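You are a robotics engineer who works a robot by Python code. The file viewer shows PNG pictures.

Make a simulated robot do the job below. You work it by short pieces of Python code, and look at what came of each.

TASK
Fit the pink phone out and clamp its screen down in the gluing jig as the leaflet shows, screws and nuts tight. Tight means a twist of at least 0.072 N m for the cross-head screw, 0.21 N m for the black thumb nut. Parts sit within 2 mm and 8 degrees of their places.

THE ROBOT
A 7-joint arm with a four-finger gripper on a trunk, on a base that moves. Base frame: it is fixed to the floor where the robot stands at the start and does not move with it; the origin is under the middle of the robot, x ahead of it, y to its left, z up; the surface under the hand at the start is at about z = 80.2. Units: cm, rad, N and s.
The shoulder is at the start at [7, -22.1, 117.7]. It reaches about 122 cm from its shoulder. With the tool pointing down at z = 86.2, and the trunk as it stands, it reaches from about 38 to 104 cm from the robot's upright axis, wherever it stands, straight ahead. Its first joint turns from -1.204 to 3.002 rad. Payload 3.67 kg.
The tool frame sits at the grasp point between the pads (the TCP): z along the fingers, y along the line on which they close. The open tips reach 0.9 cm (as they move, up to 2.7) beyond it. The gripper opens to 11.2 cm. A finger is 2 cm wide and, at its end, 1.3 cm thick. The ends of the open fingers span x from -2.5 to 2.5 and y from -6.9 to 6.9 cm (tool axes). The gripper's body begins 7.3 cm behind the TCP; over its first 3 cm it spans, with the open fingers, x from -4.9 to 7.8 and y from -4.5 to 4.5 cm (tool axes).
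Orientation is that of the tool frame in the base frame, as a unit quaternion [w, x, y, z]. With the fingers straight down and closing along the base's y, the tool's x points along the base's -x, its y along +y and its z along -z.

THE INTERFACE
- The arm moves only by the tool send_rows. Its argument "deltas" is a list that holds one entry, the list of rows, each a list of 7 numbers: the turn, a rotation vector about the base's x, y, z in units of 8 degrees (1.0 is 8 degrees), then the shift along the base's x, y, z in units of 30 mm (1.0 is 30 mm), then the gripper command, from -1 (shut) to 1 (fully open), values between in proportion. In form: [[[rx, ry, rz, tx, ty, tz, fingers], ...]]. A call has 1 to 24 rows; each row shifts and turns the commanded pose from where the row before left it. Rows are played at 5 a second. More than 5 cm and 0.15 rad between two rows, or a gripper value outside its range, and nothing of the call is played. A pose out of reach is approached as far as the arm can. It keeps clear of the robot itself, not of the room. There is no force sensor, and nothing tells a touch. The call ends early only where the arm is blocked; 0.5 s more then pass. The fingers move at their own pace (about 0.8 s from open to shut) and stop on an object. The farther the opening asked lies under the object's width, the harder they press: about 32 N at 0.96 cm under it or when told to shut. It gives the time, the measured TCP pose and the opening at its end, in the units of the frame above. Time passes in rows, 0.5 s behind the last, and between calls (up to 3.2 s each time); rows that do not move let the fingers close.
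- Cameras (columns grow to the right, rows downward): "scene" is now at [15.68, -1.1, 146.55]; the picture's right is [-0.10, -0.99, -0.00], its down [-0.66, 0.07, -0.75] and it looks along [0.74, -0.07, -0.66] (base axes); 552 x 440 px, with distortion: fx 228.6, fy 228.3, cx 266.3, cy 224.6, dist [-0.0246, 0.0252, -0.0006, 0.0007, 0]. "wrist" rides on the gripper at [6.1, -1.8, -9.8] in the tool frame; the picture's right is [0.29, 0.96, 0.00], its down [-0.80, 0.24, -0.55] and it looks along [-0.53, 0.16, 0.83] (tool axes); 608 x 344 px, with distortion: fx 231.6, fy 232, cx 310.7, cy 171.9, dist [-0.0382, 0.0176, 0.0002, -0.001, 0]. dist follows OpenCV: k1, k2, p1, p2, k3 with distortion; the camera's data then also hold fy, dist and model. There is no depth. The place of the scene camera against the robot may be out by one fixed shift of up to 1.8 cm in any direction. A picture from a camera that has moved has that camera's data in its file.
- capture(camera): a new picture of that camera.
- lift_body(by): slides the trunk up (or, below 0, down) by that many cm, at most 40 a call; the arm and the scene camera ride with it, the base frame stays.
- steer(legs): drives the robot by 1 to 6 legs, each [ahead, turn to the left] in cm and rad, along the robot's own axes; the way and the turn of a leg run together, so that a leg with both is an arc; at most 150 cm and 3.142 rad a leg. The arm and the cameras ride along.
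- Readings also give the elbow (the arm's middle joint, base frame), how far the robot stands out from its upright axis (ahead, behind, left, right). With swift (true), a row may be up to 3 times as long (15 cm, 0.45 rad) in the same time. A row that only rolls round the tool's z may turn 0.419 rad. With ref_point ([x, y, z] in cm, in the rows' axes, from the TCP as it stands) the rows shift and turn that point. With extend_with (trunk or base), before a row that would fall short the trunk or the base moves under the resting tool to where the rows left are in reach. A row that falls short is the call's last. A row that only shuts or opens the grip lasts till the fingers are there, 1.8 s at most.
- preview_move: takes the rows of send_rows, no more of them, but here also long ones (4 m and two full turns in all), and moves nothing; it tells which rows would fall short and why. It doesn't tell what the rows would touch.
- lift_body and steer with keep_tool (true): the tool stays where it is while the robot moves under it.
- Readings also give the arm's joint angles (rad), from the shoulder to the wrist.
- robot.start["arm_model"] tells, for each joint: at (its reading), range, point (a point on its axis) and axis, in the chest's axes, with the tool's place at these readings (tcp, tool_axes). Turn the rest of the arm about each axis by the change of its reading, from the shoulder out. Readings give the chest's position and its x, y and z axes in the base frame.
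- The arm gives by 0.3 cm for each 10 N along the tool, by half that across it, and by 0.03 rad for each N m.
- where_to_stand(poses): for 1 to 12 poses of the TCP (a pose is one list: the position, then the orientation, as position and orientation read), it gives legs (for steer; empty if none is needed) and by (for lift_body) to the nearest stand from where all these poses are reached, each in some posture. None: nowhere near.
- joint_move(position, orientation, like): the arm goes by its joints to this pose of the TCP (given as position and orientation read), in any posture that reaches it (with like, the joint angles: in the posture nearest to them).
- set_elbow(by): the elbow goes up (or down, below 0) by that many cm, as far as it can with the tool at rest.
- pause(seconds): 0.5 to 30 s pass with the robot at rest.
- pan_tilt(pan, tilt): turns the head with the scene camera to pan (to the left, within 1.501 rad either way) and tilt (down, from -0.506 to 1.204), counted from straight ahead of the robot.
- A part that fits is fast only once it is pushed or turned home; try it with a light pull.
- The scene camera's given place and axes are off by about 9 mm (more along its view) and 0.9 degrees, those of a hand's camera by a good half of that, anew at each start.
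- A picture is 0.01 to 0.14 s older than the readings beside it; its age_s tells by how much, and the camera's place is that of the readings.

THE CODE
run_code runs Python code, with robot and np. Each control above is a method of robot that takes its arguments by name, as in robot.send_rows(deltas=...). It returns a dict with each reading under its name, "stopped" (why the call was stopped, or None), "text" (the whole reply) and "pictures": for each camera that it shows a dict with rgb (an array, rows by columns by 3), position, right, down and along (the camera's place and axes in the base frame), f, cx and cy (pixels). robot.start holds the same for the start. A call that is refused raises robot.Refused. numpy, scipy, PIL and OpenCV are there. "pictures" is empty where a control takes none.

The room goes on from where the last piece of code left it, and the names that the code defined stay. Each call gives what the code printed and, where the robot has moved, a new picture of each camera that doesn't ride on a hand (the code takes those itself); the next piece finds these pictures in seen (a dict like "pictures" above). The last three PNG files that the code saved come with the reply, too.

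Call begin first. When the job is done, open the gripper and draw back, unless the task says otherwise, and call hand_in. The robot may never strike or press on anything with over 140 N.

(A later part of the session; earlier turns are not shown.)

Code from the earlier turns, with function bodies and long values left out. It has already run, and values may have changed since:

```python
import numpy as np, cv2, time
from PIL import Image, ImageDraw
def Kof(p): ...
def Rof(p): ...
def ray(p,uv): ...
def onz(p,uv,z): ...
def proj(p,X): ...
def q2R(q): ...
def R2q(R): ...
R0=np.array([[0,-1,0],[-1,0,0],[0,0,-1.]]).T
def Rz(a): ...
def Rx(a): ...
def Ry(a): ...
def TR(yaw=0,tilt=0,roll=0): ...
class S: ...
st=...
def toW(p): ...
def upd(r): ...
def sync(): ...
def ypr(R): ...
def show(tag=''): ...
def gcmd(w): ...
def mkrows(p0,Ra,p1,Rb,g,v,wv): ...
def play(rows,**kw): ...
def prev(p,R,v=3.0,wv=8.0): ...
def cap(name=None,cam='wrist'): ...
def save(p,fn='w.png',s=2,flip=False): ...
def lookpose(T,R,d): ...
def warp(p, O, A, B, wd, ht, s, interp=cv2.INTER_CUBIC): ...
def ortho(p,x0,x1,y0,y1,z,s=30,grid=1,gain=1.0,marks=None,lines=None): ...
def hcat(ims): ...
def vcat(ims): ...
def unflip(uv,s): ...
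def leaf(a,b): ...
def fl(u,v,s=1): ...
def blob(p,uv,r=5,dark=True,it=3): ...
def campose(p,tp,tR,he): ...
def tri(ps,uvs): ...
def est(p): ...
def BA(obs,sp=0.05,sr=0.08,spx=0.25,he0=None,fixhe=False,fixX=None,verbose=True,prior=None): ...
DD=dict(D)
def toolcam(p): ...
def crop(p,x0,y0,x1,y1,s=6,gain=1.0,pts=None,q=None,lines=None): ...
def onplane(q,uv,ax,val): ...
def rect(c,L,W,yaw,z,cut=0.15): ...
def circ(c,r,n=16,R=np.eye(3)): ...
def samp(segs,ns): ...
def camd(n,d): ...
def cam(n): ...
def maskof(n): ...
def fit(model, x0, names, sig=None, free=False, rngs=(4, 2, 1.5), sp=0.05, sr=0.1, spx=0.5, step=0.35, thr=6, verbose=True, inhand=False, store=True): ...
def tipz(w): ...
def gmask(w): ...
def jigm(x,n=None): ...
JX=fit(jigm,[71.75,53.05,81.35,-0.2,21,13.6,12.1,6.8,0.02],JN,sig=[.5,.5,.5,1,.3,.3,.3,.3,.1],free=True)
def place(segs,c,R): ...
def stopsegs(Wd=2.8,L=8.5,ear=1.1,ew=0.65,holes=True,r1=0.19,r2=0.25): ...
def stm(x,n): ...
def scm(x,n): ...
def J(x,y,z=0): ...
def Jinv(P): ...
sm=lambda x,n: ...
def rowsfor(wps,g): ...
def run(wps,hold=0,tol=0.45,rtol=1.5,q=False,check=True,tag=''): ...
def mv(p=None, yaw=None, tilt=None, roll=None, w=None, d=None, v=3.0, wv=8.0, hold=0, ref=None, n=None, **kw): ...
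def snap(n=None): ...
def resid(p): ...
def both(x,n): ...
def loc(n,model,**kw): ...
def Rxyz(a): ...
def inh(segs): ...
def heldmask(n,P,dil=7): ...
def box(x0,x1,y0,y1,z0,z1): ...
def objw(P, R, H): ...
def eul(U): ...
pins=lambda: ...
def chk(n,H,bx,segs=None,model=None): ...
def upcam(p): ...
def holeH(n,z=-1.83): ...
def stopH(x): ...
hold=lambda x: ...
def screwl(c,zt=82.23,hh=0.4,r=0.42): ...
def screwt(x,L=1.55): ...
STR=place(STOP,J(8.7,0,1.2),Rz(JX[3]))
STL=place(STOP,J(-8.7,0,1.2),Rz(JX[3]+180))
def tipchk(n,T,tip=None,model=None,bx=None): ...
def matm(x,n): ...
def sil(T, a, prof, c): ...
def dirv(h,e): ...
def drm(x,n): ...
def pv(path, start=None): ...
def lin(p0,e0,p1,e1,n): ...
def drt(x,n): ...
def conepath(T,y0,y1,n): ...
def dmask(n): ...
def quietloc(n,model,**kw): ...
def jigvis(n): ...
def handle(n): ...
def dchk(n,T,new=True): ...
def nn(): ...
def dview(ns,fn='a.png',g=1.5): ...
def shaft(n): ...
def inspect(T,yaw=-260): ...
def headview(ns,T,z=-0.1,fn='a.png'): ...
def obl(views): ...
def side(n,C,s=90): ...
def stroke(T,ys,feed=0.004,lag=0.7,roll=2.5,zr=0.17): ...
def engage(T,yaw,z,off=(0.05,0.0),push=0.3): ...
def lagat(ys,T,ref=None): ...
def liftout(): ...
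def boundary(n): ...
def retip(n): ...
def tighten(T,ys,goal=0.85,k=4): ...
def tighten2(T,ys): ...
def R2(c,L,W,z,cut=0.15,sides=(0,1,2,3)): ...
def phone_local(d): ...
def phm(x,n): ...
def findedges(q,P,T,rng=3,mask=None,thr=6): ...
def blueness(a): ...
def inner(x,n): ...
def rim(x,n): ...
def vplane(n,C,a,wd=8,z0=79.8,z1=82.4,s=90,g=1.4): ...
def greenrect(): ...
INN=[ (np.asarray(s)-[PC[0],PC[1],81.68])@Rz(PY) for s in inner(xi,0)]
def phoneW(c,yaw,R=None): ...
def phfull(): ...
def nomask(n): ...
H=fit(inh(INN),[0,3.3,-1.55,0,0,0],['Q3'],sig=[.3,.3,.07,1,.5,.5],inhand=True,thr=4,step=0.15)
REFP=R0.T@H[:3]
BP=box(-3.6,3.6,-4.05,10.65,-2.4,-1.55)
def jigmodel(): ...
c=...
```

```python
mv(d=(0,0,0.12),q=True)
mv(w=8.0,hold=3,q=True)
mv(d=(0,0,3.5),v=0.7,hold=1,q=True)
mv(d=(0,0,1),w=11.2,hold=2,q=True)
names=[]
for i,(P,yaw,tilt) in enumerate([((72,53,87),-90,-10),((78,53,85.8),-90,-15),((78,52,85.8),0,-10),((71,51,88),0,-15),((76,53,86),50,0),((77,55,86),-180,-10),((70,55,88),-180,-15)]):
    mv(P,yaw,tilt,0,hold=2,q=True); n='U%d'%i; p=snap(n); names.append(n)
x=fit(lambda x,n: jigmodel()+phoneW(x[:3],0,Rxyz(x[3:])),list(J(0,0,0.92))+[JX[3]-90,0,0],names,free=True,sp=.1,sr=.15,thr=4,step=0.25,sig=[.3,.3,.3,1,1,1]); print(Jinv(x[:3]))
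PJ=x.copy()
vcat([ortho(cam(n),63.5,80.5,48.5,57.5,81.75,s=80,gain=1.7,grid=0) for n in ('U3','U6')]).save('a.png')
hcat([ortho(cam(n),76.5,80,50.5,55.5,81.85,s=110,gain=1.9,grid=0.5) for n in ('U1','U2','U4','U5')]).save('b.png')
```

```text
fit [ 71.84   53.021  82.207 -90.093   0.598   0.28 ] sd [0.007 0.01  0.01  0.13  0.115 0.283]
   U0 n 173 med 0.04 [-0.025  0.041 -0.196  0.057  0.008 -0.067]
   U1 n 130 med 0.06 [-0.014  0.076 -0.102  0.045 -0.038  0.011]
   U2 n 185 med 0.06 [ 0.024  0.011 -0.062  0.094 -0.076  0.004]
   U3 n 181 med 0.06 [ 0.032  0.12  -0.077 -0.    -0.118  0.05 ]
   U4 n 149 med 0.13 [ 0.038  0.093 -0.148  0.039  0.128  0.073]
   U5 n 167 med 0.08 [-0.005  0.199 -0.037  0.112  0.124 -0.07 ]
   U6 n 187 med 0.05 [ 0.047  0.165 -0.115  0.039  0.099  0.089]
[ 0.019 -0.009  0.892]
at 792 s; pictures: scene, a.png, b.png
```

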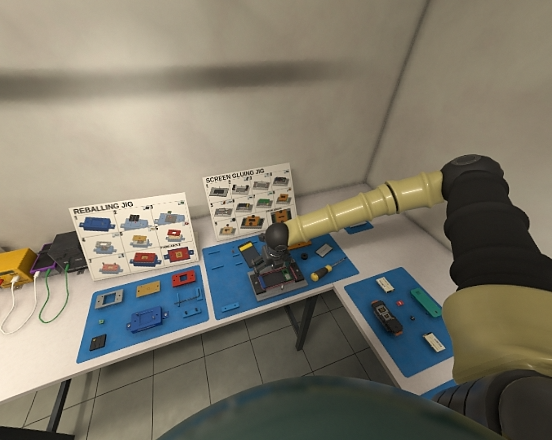

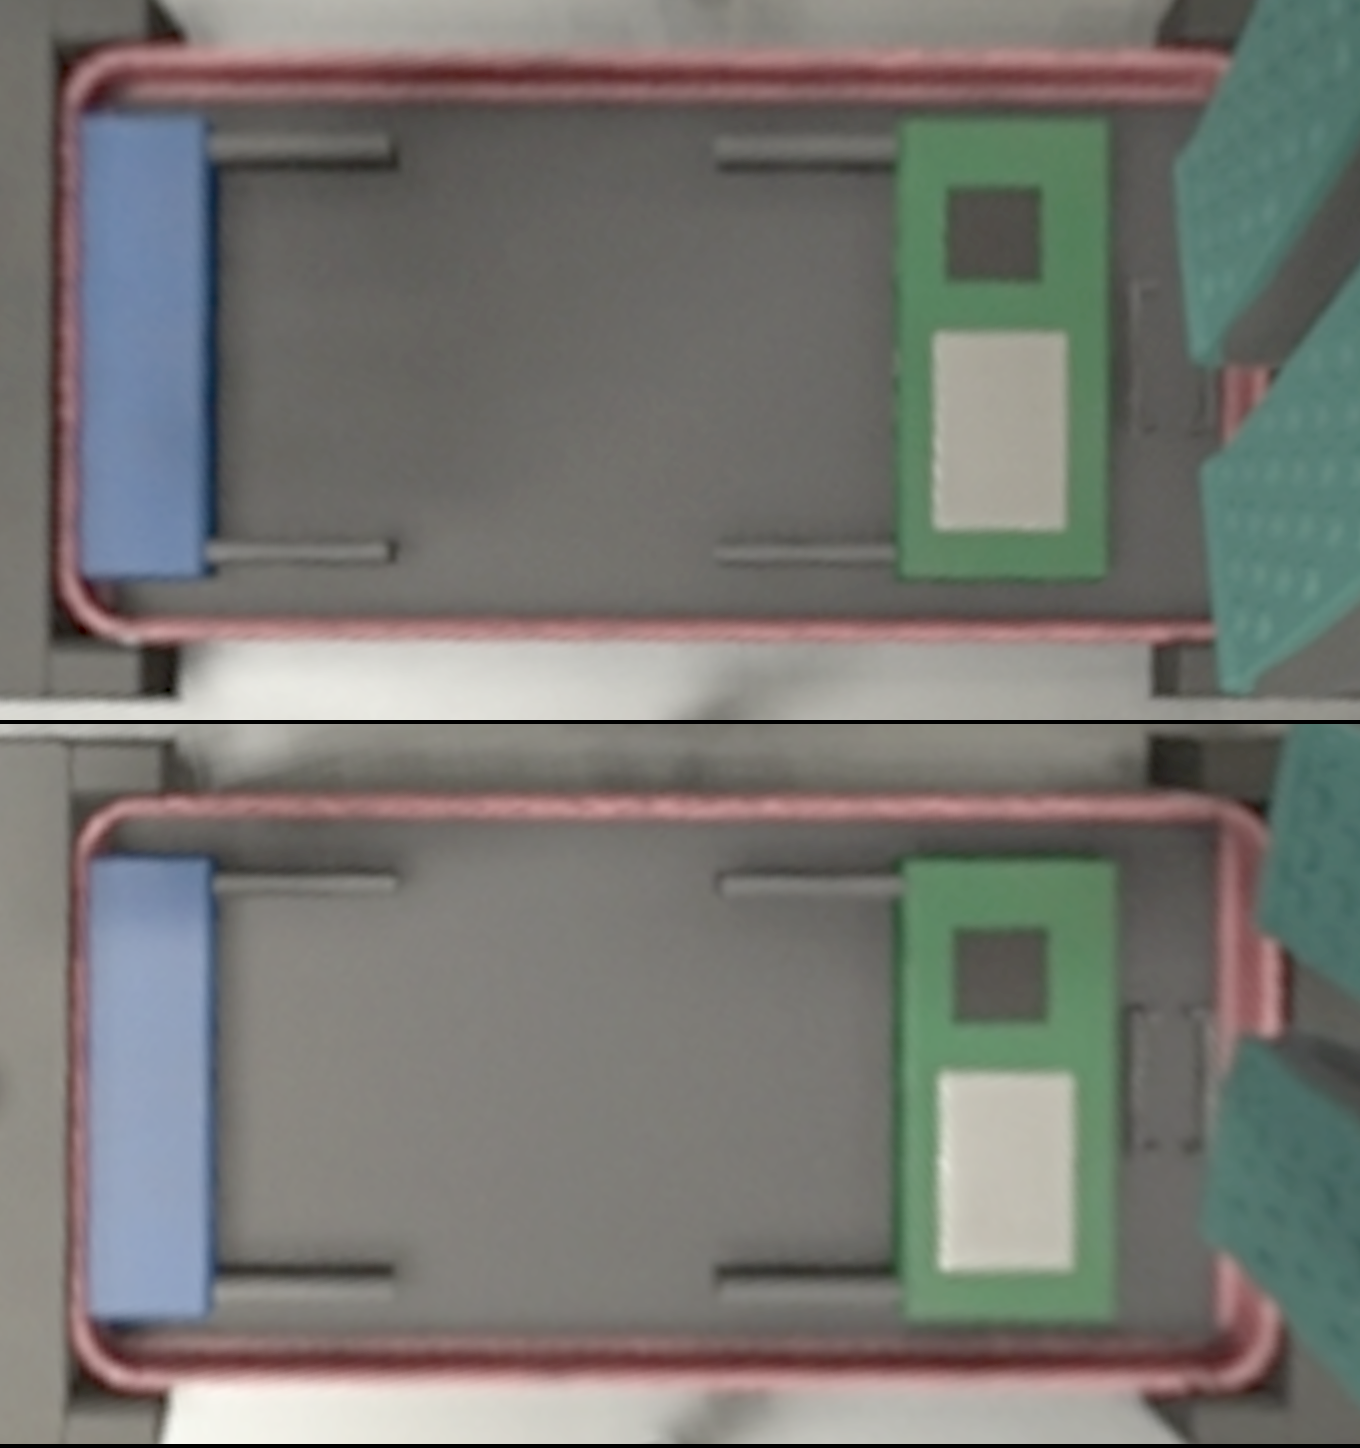

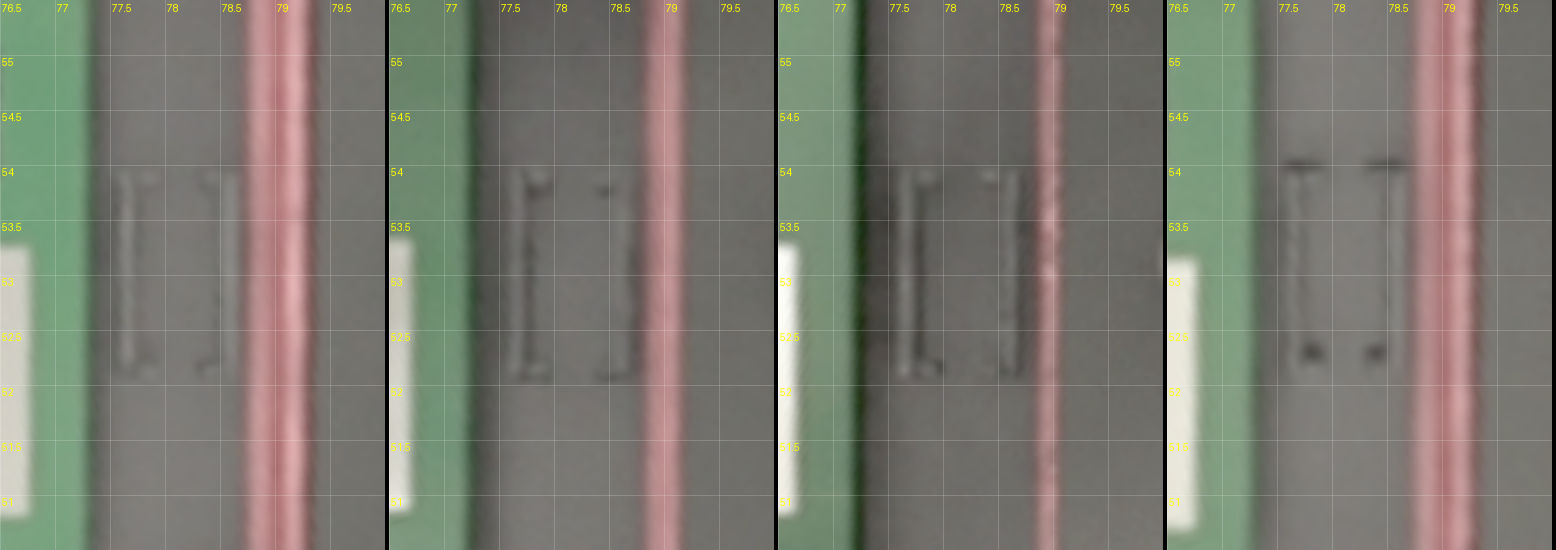

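```python
def fprof(n,y0,s=110,x=2.45):
    q=toolcam(st.pics[n]); im=warp(q,(x,y0+1.0,0.0),(0,-1,0),(0,0,1),3.4,3.3,s); im=Image.fromarray((255*(im/255.)**(1/1.5)).astype(np.uint8)); dr=ImageDraw.Draw(im,'RGBA')
    for z in np.arange(0,3.3,0.5): dr.line([(0,z*s),(3.4*s,z*s)],fill=(255,255,0,70)); dr.text((2,z*s),'%g'%z,fill=(255,255,0,255))
    for y in np.arange(0,2.3,0.5): dr.line([((1+y)*s,0),((1+y)*s,3.3*s)],fill=(255,255,0,70))
    return im
def fprofL(n,y0,s=110,x=2.45):
    q=toolcam(st.pics[n]); im=warp(q,(x,y0-1.0,0.0),(0,1,0),(0,0,1),3.4,3.3,s); im=Image.fromarray((255*(im/255.)**(1/1.5)).astype(np.uint8)); dr=ImageDraw.Draw(im,'RGBA')
    for z in np.arange(0,3.3,0.5): dr.line([(0,z*s),(3.4*s,z*s)],fill=(255,255,0,70)); dr.text((2,z*s),'%g'%z,fill=(255,255,0,255))
    for y in np.arange(0,2.3,0.5): dr.line([((1+y)*s,0),((1+y)*s,3.3*s)],fill=(255,255,0,70))
    return im
ns=['S5','G0','Q3','Q1']
vcat([hcat([fprof(n,-st.pics[n]['w']/2) for n in ns]),hcat([fprofL(n,st.pics[n]['w']/2) for n in ns])]).save('a.png')
hcat([ortho(cam(n),92,104,54,65,80.6,s=45,gain=1.4) for n in ('A4','D0','E1')]).save('b.png')
```

```text
at 792 s; pictures: a.png, b.png
```

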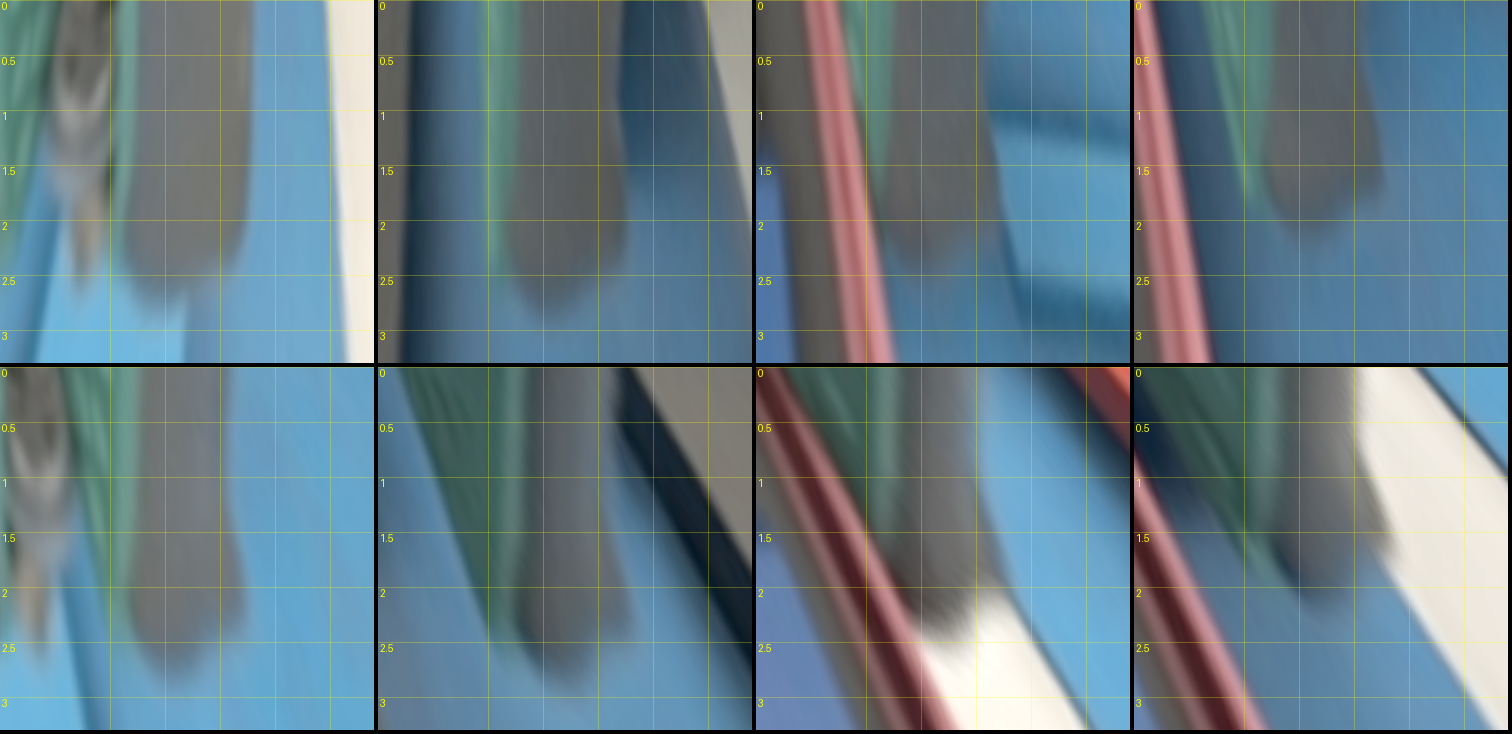

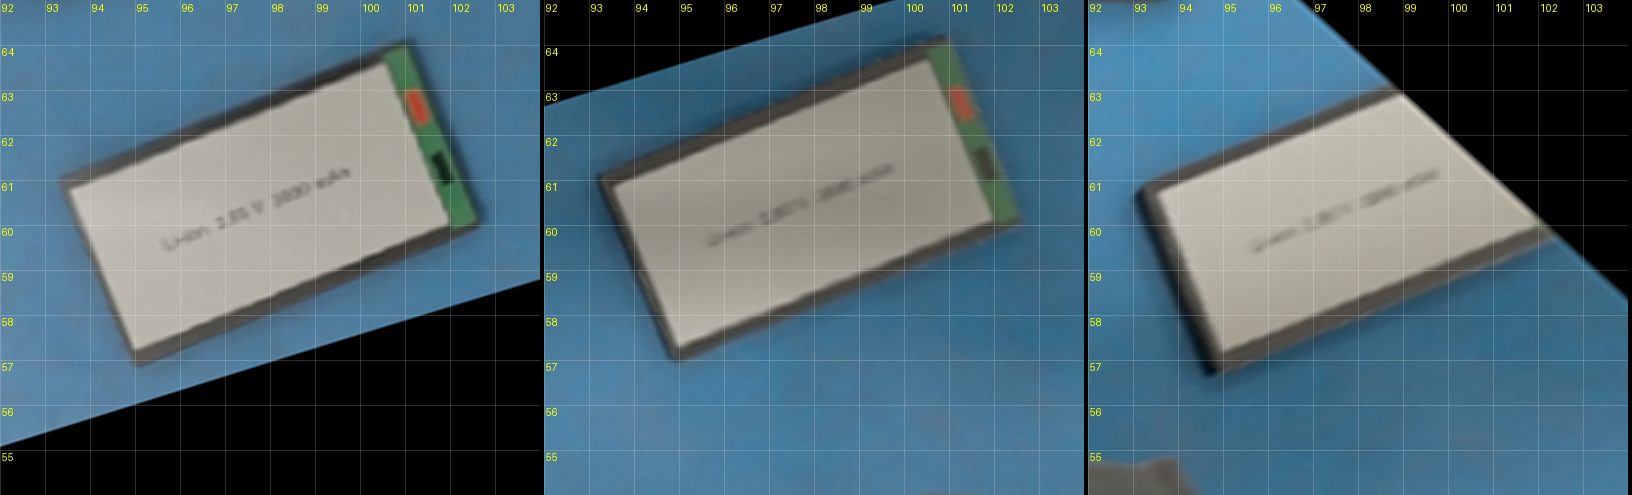

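```python
mv(d=(0,0,3),q=True)
ims=[]
for i,(P,yaw,tilt) in enumerate([((97,62,88),-180,-10),((95,60,87),-68,-10),((97,58,87),0,-10),((95,69,90),0,-15),((90,70,90),-90,-10),((80,69,89),0,-15),((102,71,87),-60,0),((86,58,86),-30,10)]):
    mv(P,yaw,tilt,0,hold=2,q=True); p=snap('X%d'%i); ims.append(p['rgb'][::-1,::-1])
vcat([hcat(ims[0:2]),hcat(ims[2:4]),hcat(ims[4:6]),hcat(ims[6:])]).save('a.png')
def batl(L=7.55,W=3.95): return rect((0,0),L,W,0,0,cut=0.1)
x=fit(lambda x,n: place(batl(x[4],x[5]),x[:3],Rz(x[3])),[97.7,60.4,80.6,21.7,7.55,3.95],['X0','X1','X2','A4','D0','E1'],free=True,thr=5); BX=x
c=np.array(x[:3]); ax,ay=Rz(x[3])[:,0],Rz(x[3])[:,1]
def lview(n,c,yaw,wd,ht,s=80,g=1.5):
    ax,ay=Rz(yaw)[:,0],Rz(yaw)[:,1]
    im=warp(cam(n),c-ax*wd/2+ay*ht/2,ax,-ay,wd,ht,s); im=Image.fromarray((255*(im/255.)**(1/g)).astype(np.uint8)); dr=ImageDraw.Draw(im,'RGBA')
    for k in np.arange(-10,10.1,0.5):
        X=(wd/2+k)*s; Y=(ht/2-k)*s; dr.line([(X,0),(X,8 if k%1 else 14)],fill=(255,255,0,255)); dr.line([(0,Y),(8 if k%1 else 14,Y)],fill=(255,255,0,255))
        if k%1==0: dr.text((X+2,14),'%g'%k,fill=(255,255,0,255)); dr.text((16,Y-5),'%g'%k,fill=(255,255,0,255))
    return im
vcat([hcat([lview(n,c,x[3],10,6) for n in ('X0','X1')]),hcat([lview(n,c,x[3],10,6) for n in ('X2','E1')])]).save('b.png')
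```

```text
!! p [86.192 58.45  85.95 ] err [ 0.192  0.45  -0.05 ] ypr [-29.8  10.1  -0.1] rerr [ 0.03 -0.18  0.14] w 11.16 j [ 1.77  1.    0.81  1.92  1.25  0.97 -1.59] t 813.1 
clock: 813.1
position: [99.82, -29.69, 85.95]
orientation: [0.088, -0.082, 0.993, 0.006]
grip_width: 11.16
joint angles: [1.772, 1.0, 0.808, 1.915, 1.253, 0.967, -1.588]
elbow: [92.84, -69.67, 135.14]
joints allow a turn about the tool's z of: [4.712, -1.396]
trunk travel left (down, up): [-75.8, 8.2]
robot x, y, heading: [23.33, -43.36, 0.693]
stands out: [73.7, 28.0, 30.0, 74.3]
chest position: [23.41, -44.12, 131.27]
chest axes: [[0.7695, 0.6386, -0.0004], [-0.6386, 0.7695, 0.0008], [0.0009, -0.0004, 1.0]]
head pan, tilt: [-0.353, 0.75]
Traceback (most recent call last):
  File "code99", line 4, in <module>
    mv(P,yaw,tilt,0,hold=2,q=True); p=snap('X%d'%i); ims.append(p['rgb'][::-1,::-1])
    ~~^^^^^^^^^^^^^^^^^^^^^^^^^^^^
RuntimeError: off track
at 813 s; pictures: scene
```

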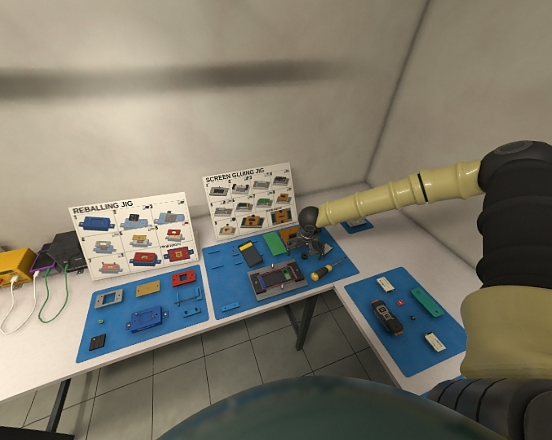

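```python
p=snap('X7')
for n in ['W%d'%i for i in range(6)]+['P%d'%i for i in range(8)]+['Q0','Q1','Q3','Q4','Q7']+['U%d'%i for i in range(7)]+['X%d'%i for i in range(8)]:
    print(n,resid(st.pics[n]).round(2),st.pics[n]['cp'].round(0))
r=upd(robot.pause(seconds=1)); show()
```

```text
W0 [ 0.03  0.03 -0.18 -0.33  0.07 -0.18] [79. 57. 87.]
W1 [-0.08  0.06 -0.11 -0.34  0.29 -0.19] [71. 55. 90.]
W2 [-0.01  0.03 -0.07  0.01 -0.3   0.08] [66. 52. 88.]
W3 [-0.2  -0.07 -0.12 -0.19 -0.18 -0.18] [74. 52. 87.]
W4 [ 0.   -0.22 -0.12  0.38 -0.22 -0.15] [73. 51. 90.]
W5 [ 0.04 -0.21 -0.21  0.24 -0.11 -0.06] [64. 50. 87.]
P0 [ 0.03 -0.07  0.08  0.12 -0.25 -0.13] [53. 66. 88.]
P1 [ 0.1  -0.2   0.04  0.27 -0.18 -0.1 ] [53. 71. 90.]
P2 [-0.03 -0.06  0.15  0.39  0.01 -0.03] [60. 73. 86.]
P3 [-0.07 -0.06  0.05  0.2  -0.01 -0.03] [68. 68. 89.]
P4 [ 0.01 -0.12  0.07 -0.3  -0.28 -0.13] [56. 73. 87.]
P5 [-0.09 -0.11  0.07 -0.17  0.07  0.2 ] [62. 70. 89.]
P6 [ 0.04  0.1  -0.08  0.16  0.13  0.04] [58. 69. 88.]
P7 [ 0.04  0.06 -0.07  0.03 -0.02 -0.18] [54. 69. 88.]
Q0 [ 0.08  0.05  0.03  0.    0.07 -0.11] [52. 66. 85.]
Q1 [-0.01 -0.01 -0.04  0.09  0.1  -0.1 ] [51. 66. 83.]
Q3 [ 0.04  0.03 -0.05  0.5  -0.11 -0.02] [52. 66. 88.]
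Q4 [ 0.08  0.11 -0.12 -0.19 -0.4  -0.06] [69. 53. 85.]
Q7 [ 0.02  0.08 -0.16 -0.31 -0.45  0.16] [69. 53. 84.]
U0 [-0.03  0.03 -0.13 -0.29 -0.44  0.16] [72. 53. 87.]
U1 [ 0.05 -0.13 -0.13 -0.07 -0.46  0.18] [78. 53. 86.]
U2 [ 0.04  0.22 -0.16  0.2   0.08 -0.04] [78. 52. 86.]
U3 [ 0.11  0.08 -0.19  0.19 -0.3  -0.13] [71. 51. 88.]
U4 [ 0.01  0.18 -0.18  0.07  0.16  0.05] [76. 53. 86.]
U5 [ 0.02  0.26 -0.2  -0.3   0.26  0.21] [77. 55. 86.]
U6 [-0.    0.36 -0.05 -0.24  0.15 -0.02] [70. 55. 88.]
X0 [ 0.02  0.24 -0.21 -0.15  0.23  0.07] [97. 62. 88.]
X1 [ 0.04  0.17 -0.02 -0.15 -0.14  0.09] [95. 60. 87.]
X2 [ 0.02  0.25 -0.02  0.31 -0.02  0.11] [97. 58. 87.]
X3 [-0.03  0.22 -0.23  0.16 -0.1   0.04] [95. 69. 90.]
X4 [-0.01  0.32 -0.17 -0.24  0.11 -0.23] [90. 70. 90.]
X5 [-0.04  0.21 -0.2   0.3  -0.06 -0.13] [80. 69. 89.]
X6 [ 0.06  0.38 -0.09 -0.35 -0.16 -0.18] [102.  71.  87.]
X7 [ 0.13  0.47 -0.08  0.02 -0.2   0.08] [86. 58. 86.]
 p [86.2   58.443 85.96 ] err [ 0.2    0.443 -0.04 ] ypr [-30.   10.1  -0.1] rerr [ 0.04 -0.17  0.02] w 11.16 j [ 1.77  1.    0.81  1.91  1.25  0.97 -1.59] t 814.1
at 814 s; pictures: scene
```

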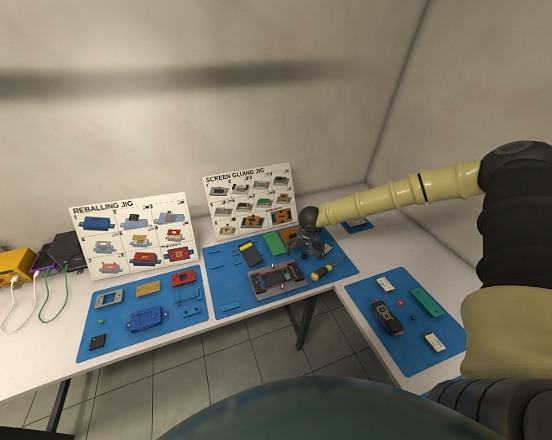

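```python
st.cp=st.cp+[0.07,0.38,-0.11]
for i in range(8):
    p=st.pics['X%d'%i]; p['cp']=p['cp']+[0.02,0.2+0.025*i,-0.13]; est(p)
_mv=mv
def mv(*a,free=True,**k):
    k.setdefault('tol',0.6)
    _mv(*a,**k)
    if free: st.cp=st.cp+0.2*(st.p-st.cp)
ims=[st.pics['X%d'%i]['rgb'][::-1,::-1] for i in range(8)]
vcat([hcat(ims[0:2]),hcat(ims[2:4]),hcat(ims[4:6]),hcat(ims[6:])]).save('a.png')
def batl(L=7.55,W=3.95): return rect((0,0),L,W,0,0,cut=0.1)
x=fit(lambda x,n: place(batl(x[4],x[5]),x[:3],Rz(x[3])),[97.7,60.4,80.6,21.7,7.55,3.95],['X0','X1','X2','A4','D0','E1'],free=True,thr=5); BX=x
c=np.array(x[:3])
def lview(n,c,yaw,wd,ht,s=80,g=1.5):
    ax,ay=Rz(yaw)[:,0],Rz(yaw)[:,1]
    im=warp(cam(n),c-ax*wd/2+ay*ht/2,ax,-ay,wd,ht,s); im=Image.fromarray((255*(im/255.)**(1/g)).astype(np.uint8)); dr=ImageDraw.Draw(im,'RGBA')
    for k in np.arange(-10,10.1,0.5):
        X=(wd/2+k)*s; Y=(ht/2-k)*s; dr.line([(X,0),(X,8 if k%1 else 14)],fill=(255,255,0,255)); dr.line([(0,Y),(8 if k%1 else 14,Y)],fill=(255,255,0,255))
        if k%1==0: dr.text((X+2,14),'%g'%k,fill=(255,255,0,255)); dr.text((16,Y-5),'%g'%k,fill=(255,255,0,255))
    return im
vcat([hcat([lview(n,c,x[3],10,6) for n in ('X0','X1')]),hcat([lview(n,c,x[3],10,6) for n in ('X2','E1')])]).save('b.png')
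```

```text
fit [97.752 60.381 80.613 22.05   7.546  3.838] sd [0.026 0.023 0.049 0.079 0.022 0.011]
   X0 n 58 med 0.09 [-0.038  0.049  0.022  0.022  0.023  0.004]
   X1 n 50 med 0.06 [ 0.005 -0.003 -0.046 -0.004  0.01  -0.017]
   X2 n 49 med 0.07 [ 0.023  0.003 -0.008 -0.002 -0.017  0.012]
   A4 n 62 med 0.07 [-0.015 -0.019  0.005 -0.015  0.013 -0.025]
   D0 n 62 med 0.06 [ 0.036 -0.037 -0.    -0.036  0.001 -0.027]
   E1 n 45 med 0.06 [-0.012  0.008  0.027  0.029 -0.012  0.014]
at 814 s; pictures: a.png, b.png
```

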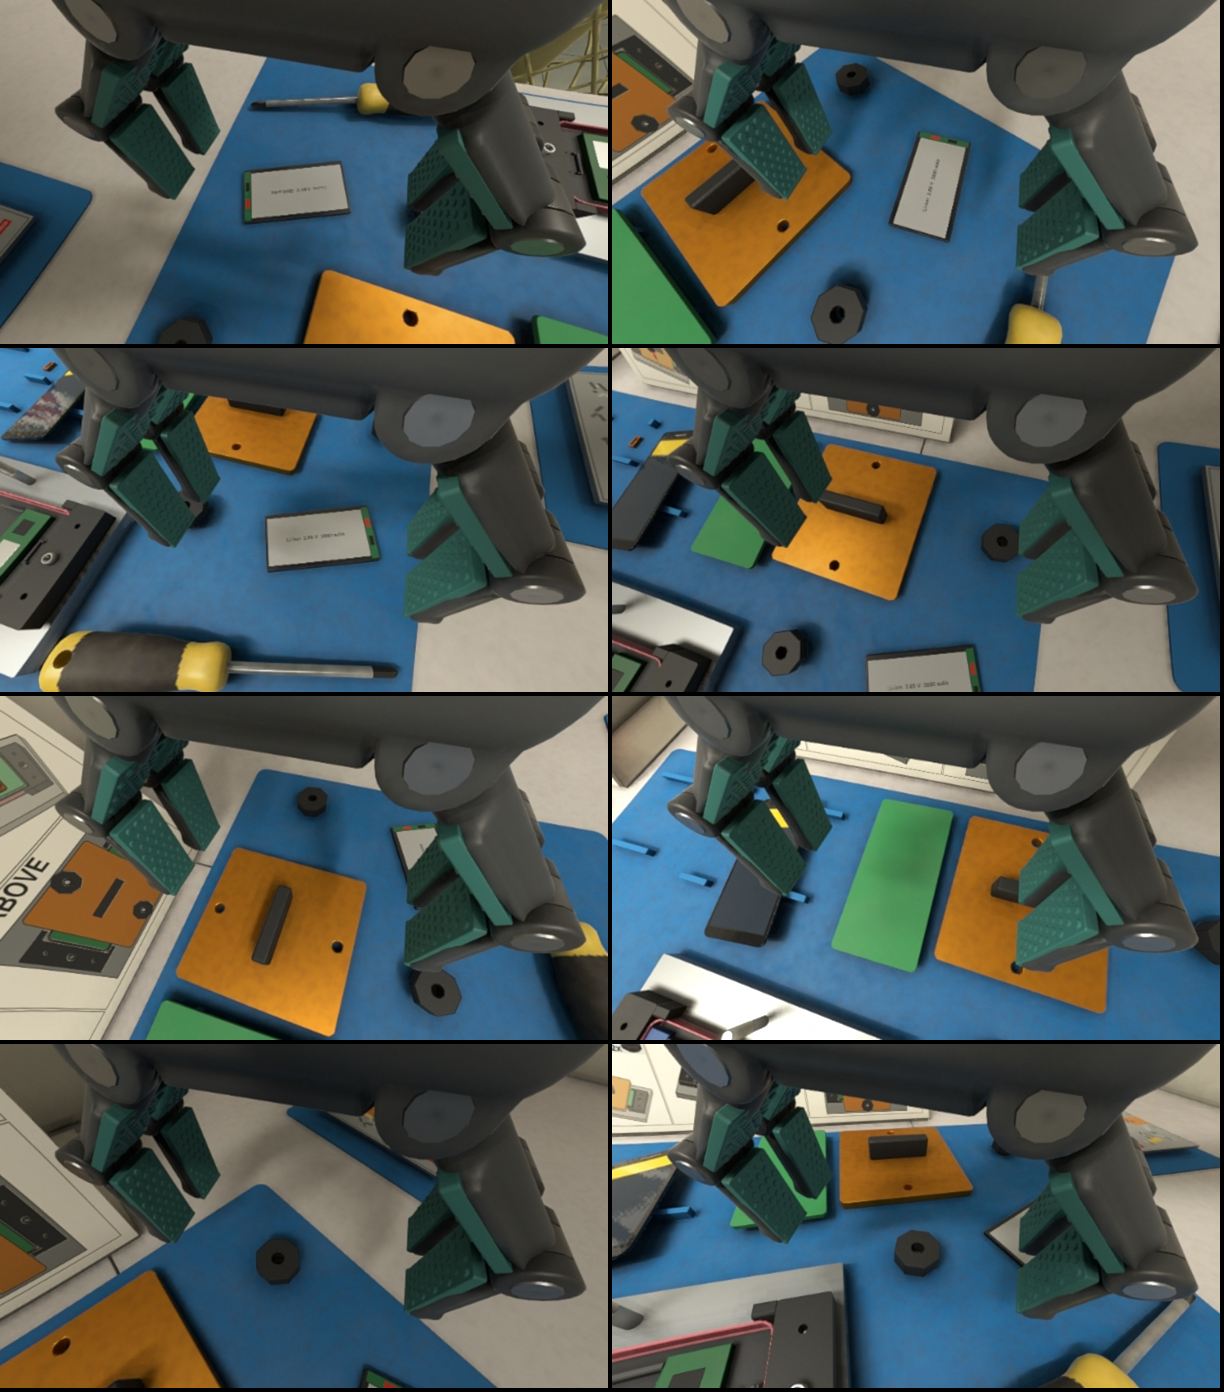

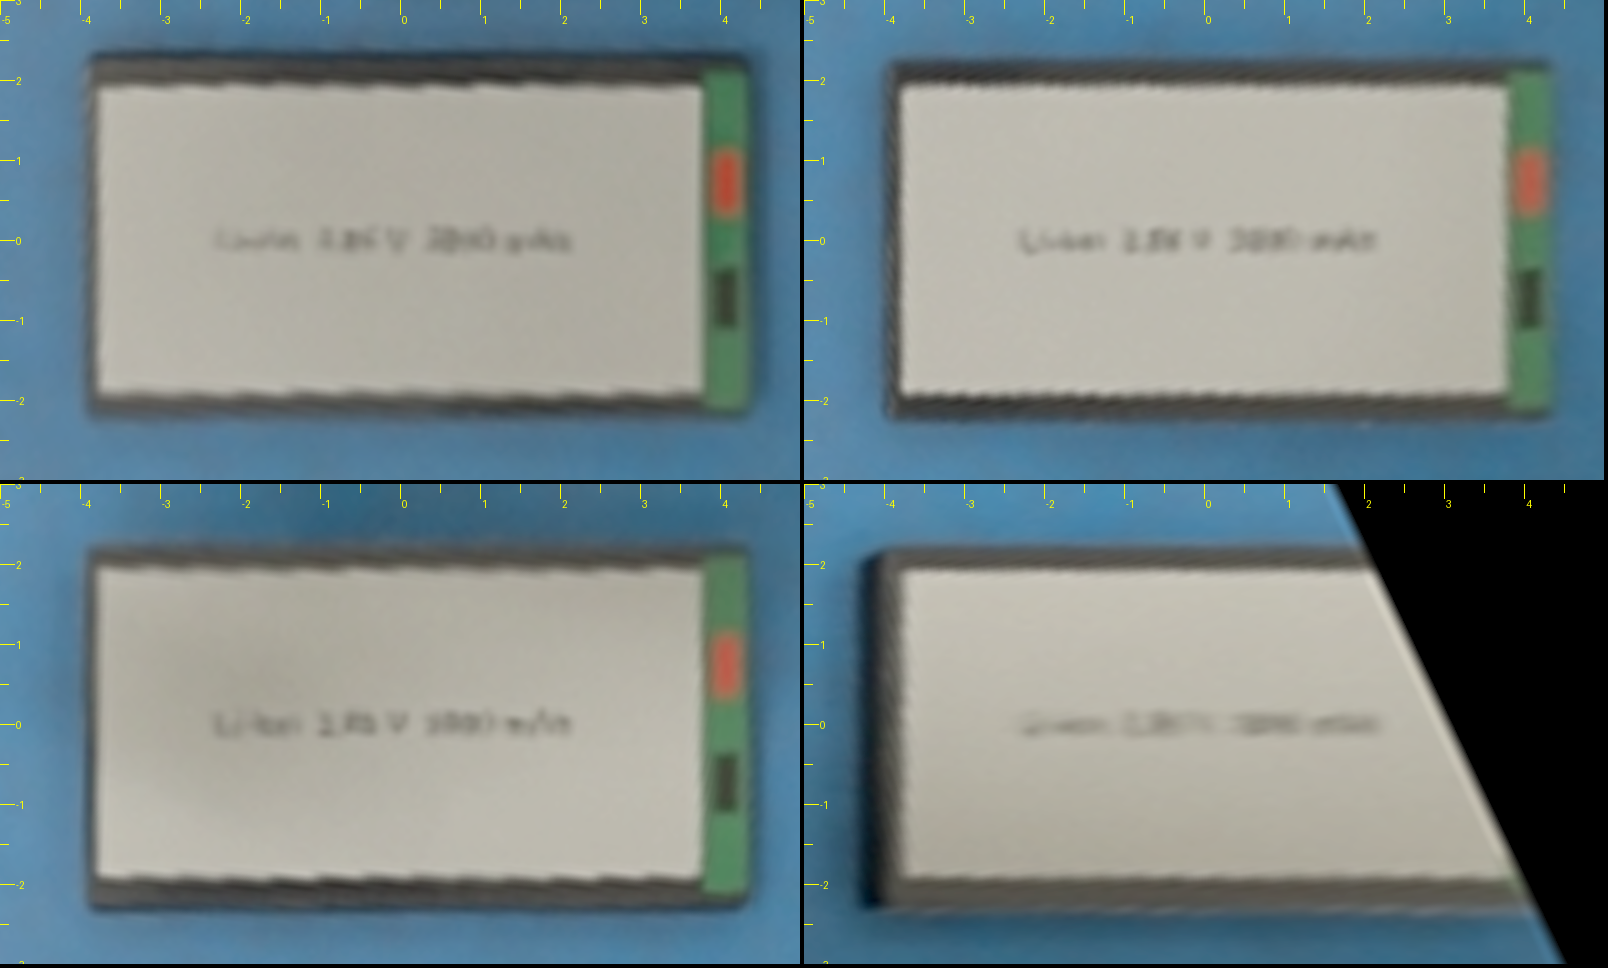

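```python
hcat([ortho(cam(n),84,105,56,80,81.0,s=36,gain=1.3) for n in ('X3','X4')]).save('a.png')
hcat([ortho(cam(n),72,90,62,81,81.0,s=36,gain=1.3) for n in ('X5','A3')]).save('b.png')
```

```text
at 814 s; pictures: a.png, b.png
```

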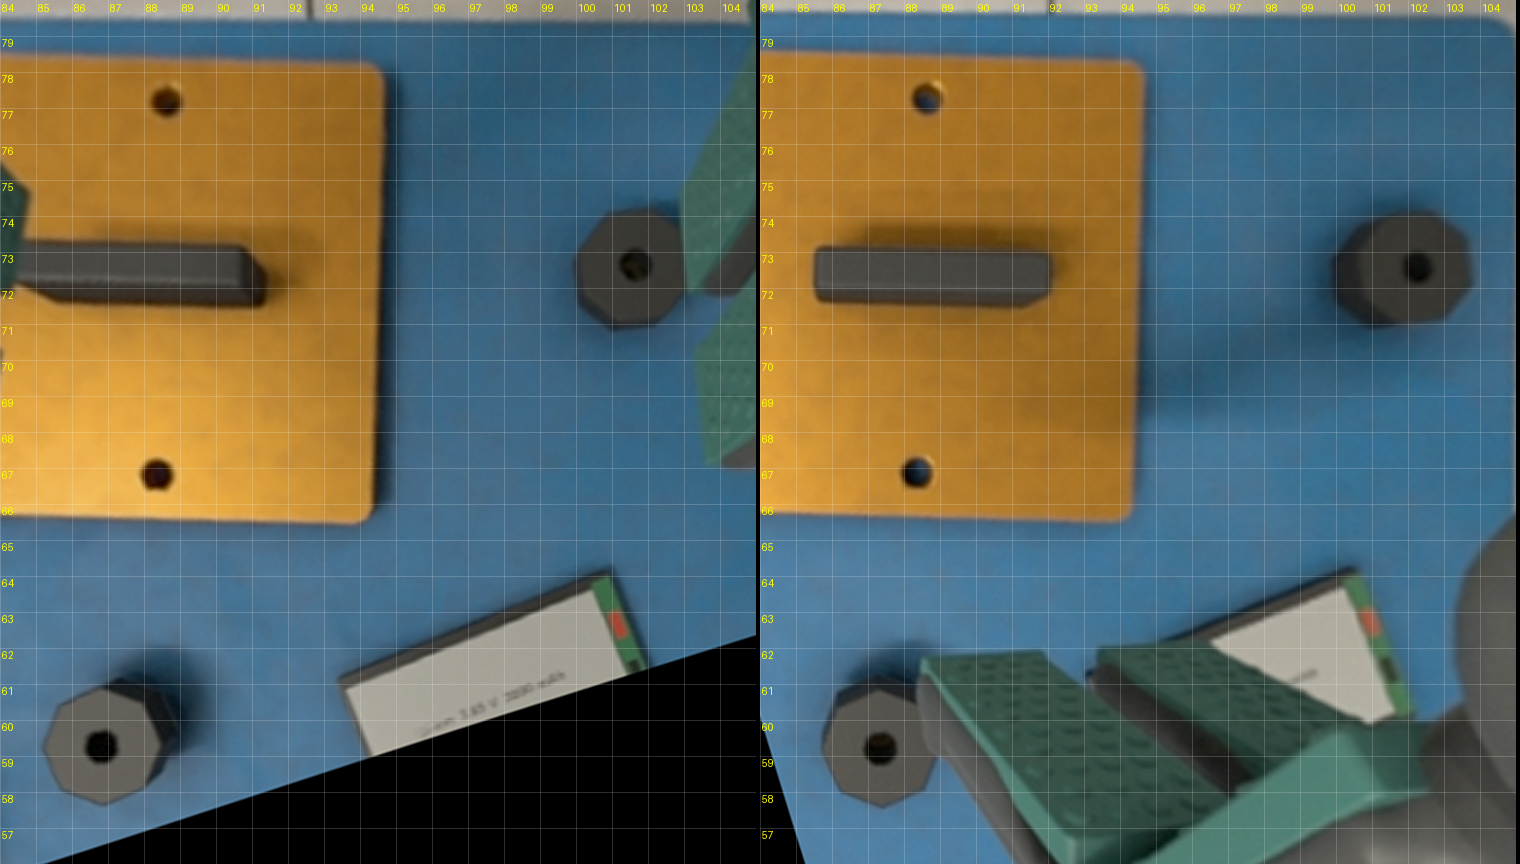

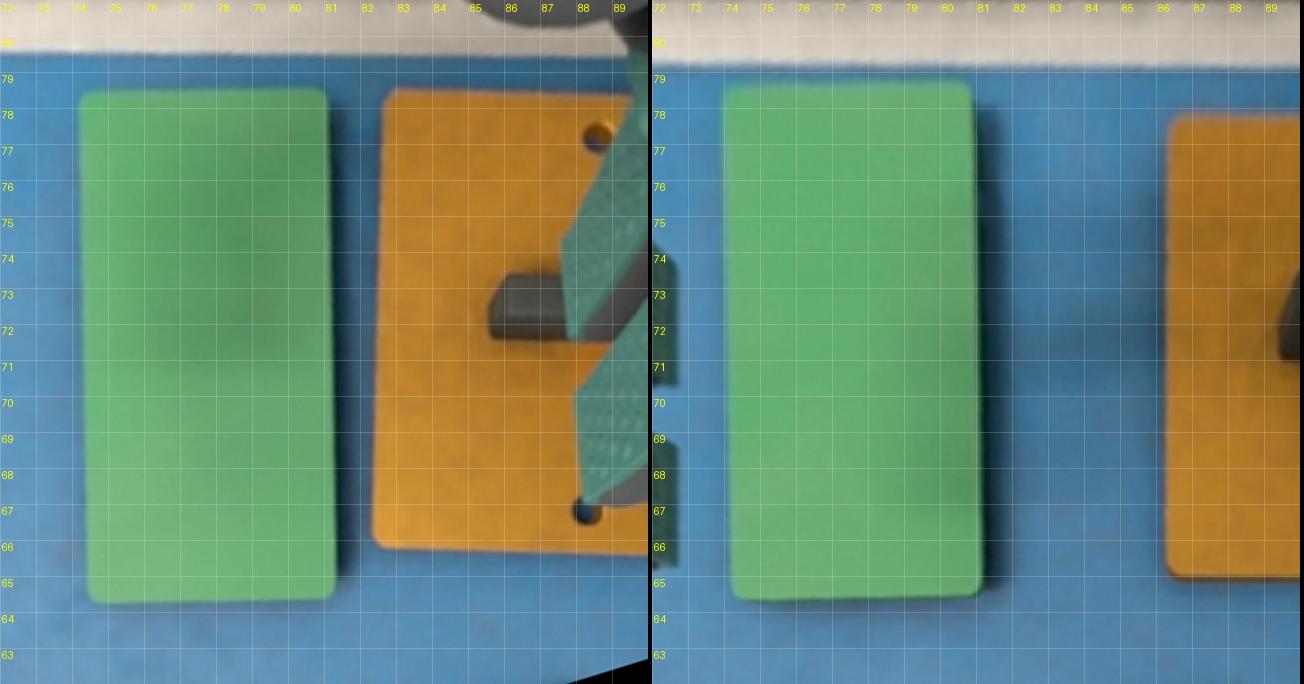

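```python
C=np.array([[90,68,81.0],[86,66,81],[94,66,81],[84,70,81]])
good=[]
for n,p in st.pics.items():
    if p['cam']!='wrist' or 'ep' not in p: continue
    q=cam(n); uv=proj(q,C); m=gmask(p['w'])
    k=sum(0<=u<608 and 0<=v<344 and not m[int(v),int(u)] for u,v in uv)
    if k>=3: good.append(n)
print(good)
sel=good if len(good)<=24 else [good[i] for i in np.linspace(0,len(good)-1,24).astype(int)]
ims=[]
for n in sel:
    im=ortho(cam(n),76,102,62,80,81.0,s=10,grid=0,marks=[(86.2,65),(82.4,65.8)]); ImageDraw.Draw(im).text((2,2),n,fill=(255,255,0)); ims.append(im)
vcat([hcat(ims[i:i+6]) for i in range(0,len(ims),6)]).save('a.png')
```

```text
['A3', 'A5', 'J7', 'V0', 'SC2', 'S15', 'S16', 'S17', 'E0', 'E3', 'E4', 'E7', 'E9', 'E10', 'E11', 'E12', 'E13', 'E14', 'E18', 'E19', 'E20', 'E21', 'E28', 'E29', 'E30', 'E32', 'E34', 'E40', 'E41', 'E42', 'E43', 'E44', 'E47', 'E48', 'E49', 'E50', 'E54', 'E55', 'E56', 'E70', 'E71', 'E83', 'E90', 'E91', 'E94', 'E95', 'E96', 'E97', 'E109', 'E110', 'E112', 'E113', 'E114', 'E116', 'E117', 'E139', 'E140', 'E141', 'E142', 'E144', 'E148', 'E149', 'E150', 'E151', 'E152', 'E156', 'E157', 'E158', 'E159', 'E160', 'E164', 'E165', 'E166', 'E167', 'E168', 'E172', 'E173', 'E174', 'E176', 'E178', 'E184', 'E185', 'E186', 'E187', 'E191', 'E192', 'E197', 'E198', 'E199', 'E200', 'E201', 'E202', 'E203', 'E204', 'E205', 'E206', 'E207', 'E212', 'E213', 'E214', 'E215', 'E220', 'E224', 'W1', 'P4', 'X0', 'X1', 'X3', 'X4', 'X5', 'X7']
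at 814 s; pictures: a.png
```

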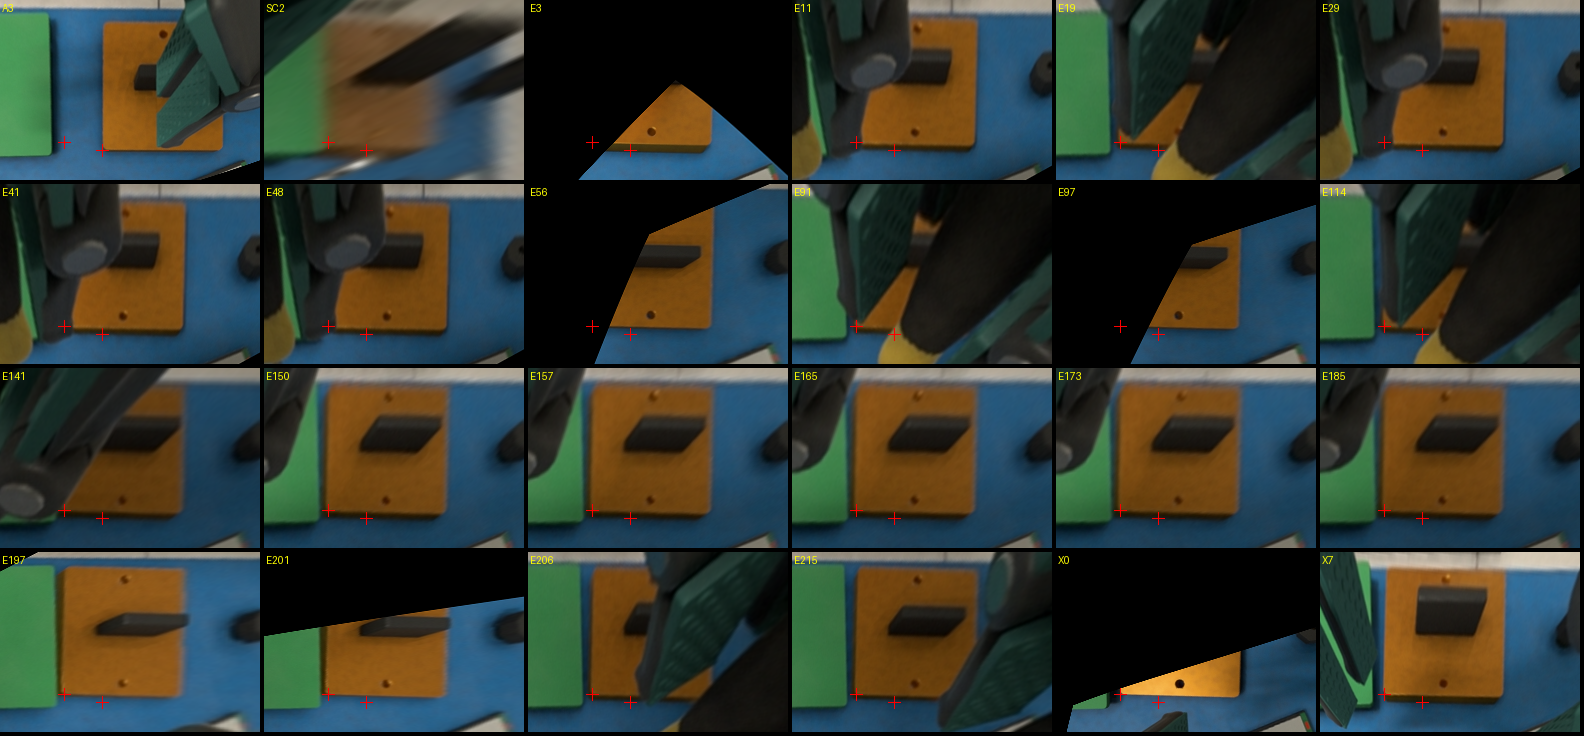

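```python
ims=[]
for n in ['A4','A5','A6','C7','F7','F0','J1','J2','J3','J4','J5','J7','J8','K0','K1','K2','G4','V0']:
    im=ortho(cam(n),76,102,62,80,81.0,s=10,grid=0,marks=[(86.2,65),(82.4,65.8)]); ImageDraw.Draw(im).text((2,2),n,fill=(255,255,0)); ims.append(im)
vcat([hcat(ims[i:i+6]) for i in range(0,len(ims),6)]).save('a.png')
```

```text
at 814 s; pictures: a.png
```

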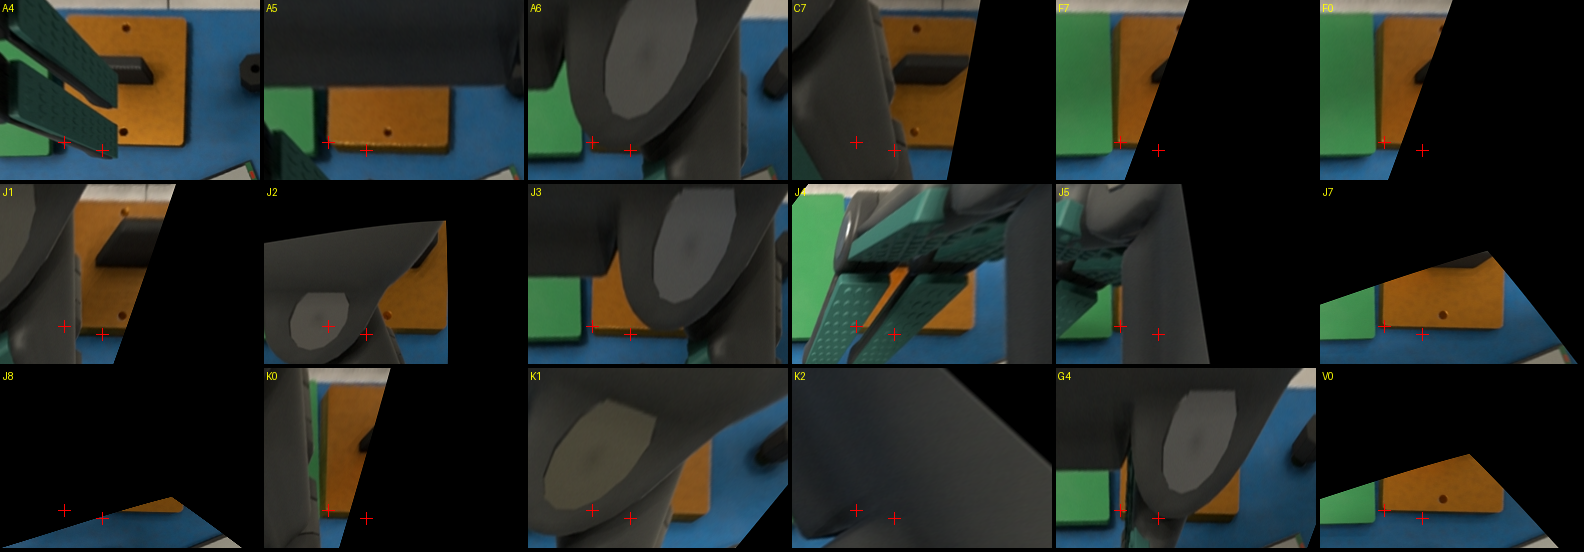

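```python
BAT=place(batl(BX[4],BX[5]),(-0.215,0,0),np.eye(3))   # origin: centre of the top face
BC=np.array(BX[:3])+Rz(BX[3])@[0.215,0,0]; BY=BX[3]
BW=place(BAT,BC,Rz(BY))
mv((BC[0],BC[1],88),BY-90,0,0,w=5.3,hold=2,q=True)
mv((BC[0],BC[1],84.2),v=1.2,hold=2,q=True); snap('Y0'); P,R=loc('Y0',BW,thr=5,verbose=False)
mv(d=(BC[0]-P[0],BC[1]-P[1],83.15-P[2]),v=0.4,hold=1,q=True); snap('Y1'); P,R=loc('Y1',BW,thr=5,verbose=False)
def touch(model,steps,tag,dz=0.12):
    zs=[]
    for i in range(steps):
        mv(d=(0,0,-dz),hold=1,q=True,free=False); n='%s%d'%(tag,i); snap(n); DD[n]=np.zeros(6)
        fit(lambda x,n: model,[],[n],free=True,sp=0.5,sr=0.05,verbose=False,thr=5,step=0.15); z=st.pics[n]['ep'][2]+DD[n][2]; zs.append(z); print(n,'z %.3f cmd %.3f read %.2f'%(z,st.cp[2],st.p[2]),st.pics[n]['ep']+DD[n][:3])
    return zs
zs=touch(BW,5,'Yt')
crop(st.pics['Yt4'],170,80,420,330,4,1.3,q=cam('Yt4'),lines=BW).save('a.png')
```

```text
Y0 true [97.926 60.401 84.246] [-67.81   0.11  -0.31] true-cmd [-0.009 -0.045  0.062]
Y1 true [97.962 60.47  83.057] [-67.79   0.11  -0.3 ] true-cmd [ 0.007 -0.025 -0.028]
Yt0 z 82.959 cmd 82.965 read 82.91 [97.988 60.45  82.959]
Yt1 z 82.867 cmd 82.845 read 82.91 [97.985 60.438 82.867]
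Yt2 z 82.859 cmd 82.725 read 82.90 [97.967 60.429 82.859]
Yt3 z 82.850 cmd 82.605 read 82.90 [97.967 60.432 82.85 ]
Yt4 z 82.847 cmd 82.485 read 82.89 [97.964 60.438 82.847]
at 821 s; pictures: scene, a.png
```

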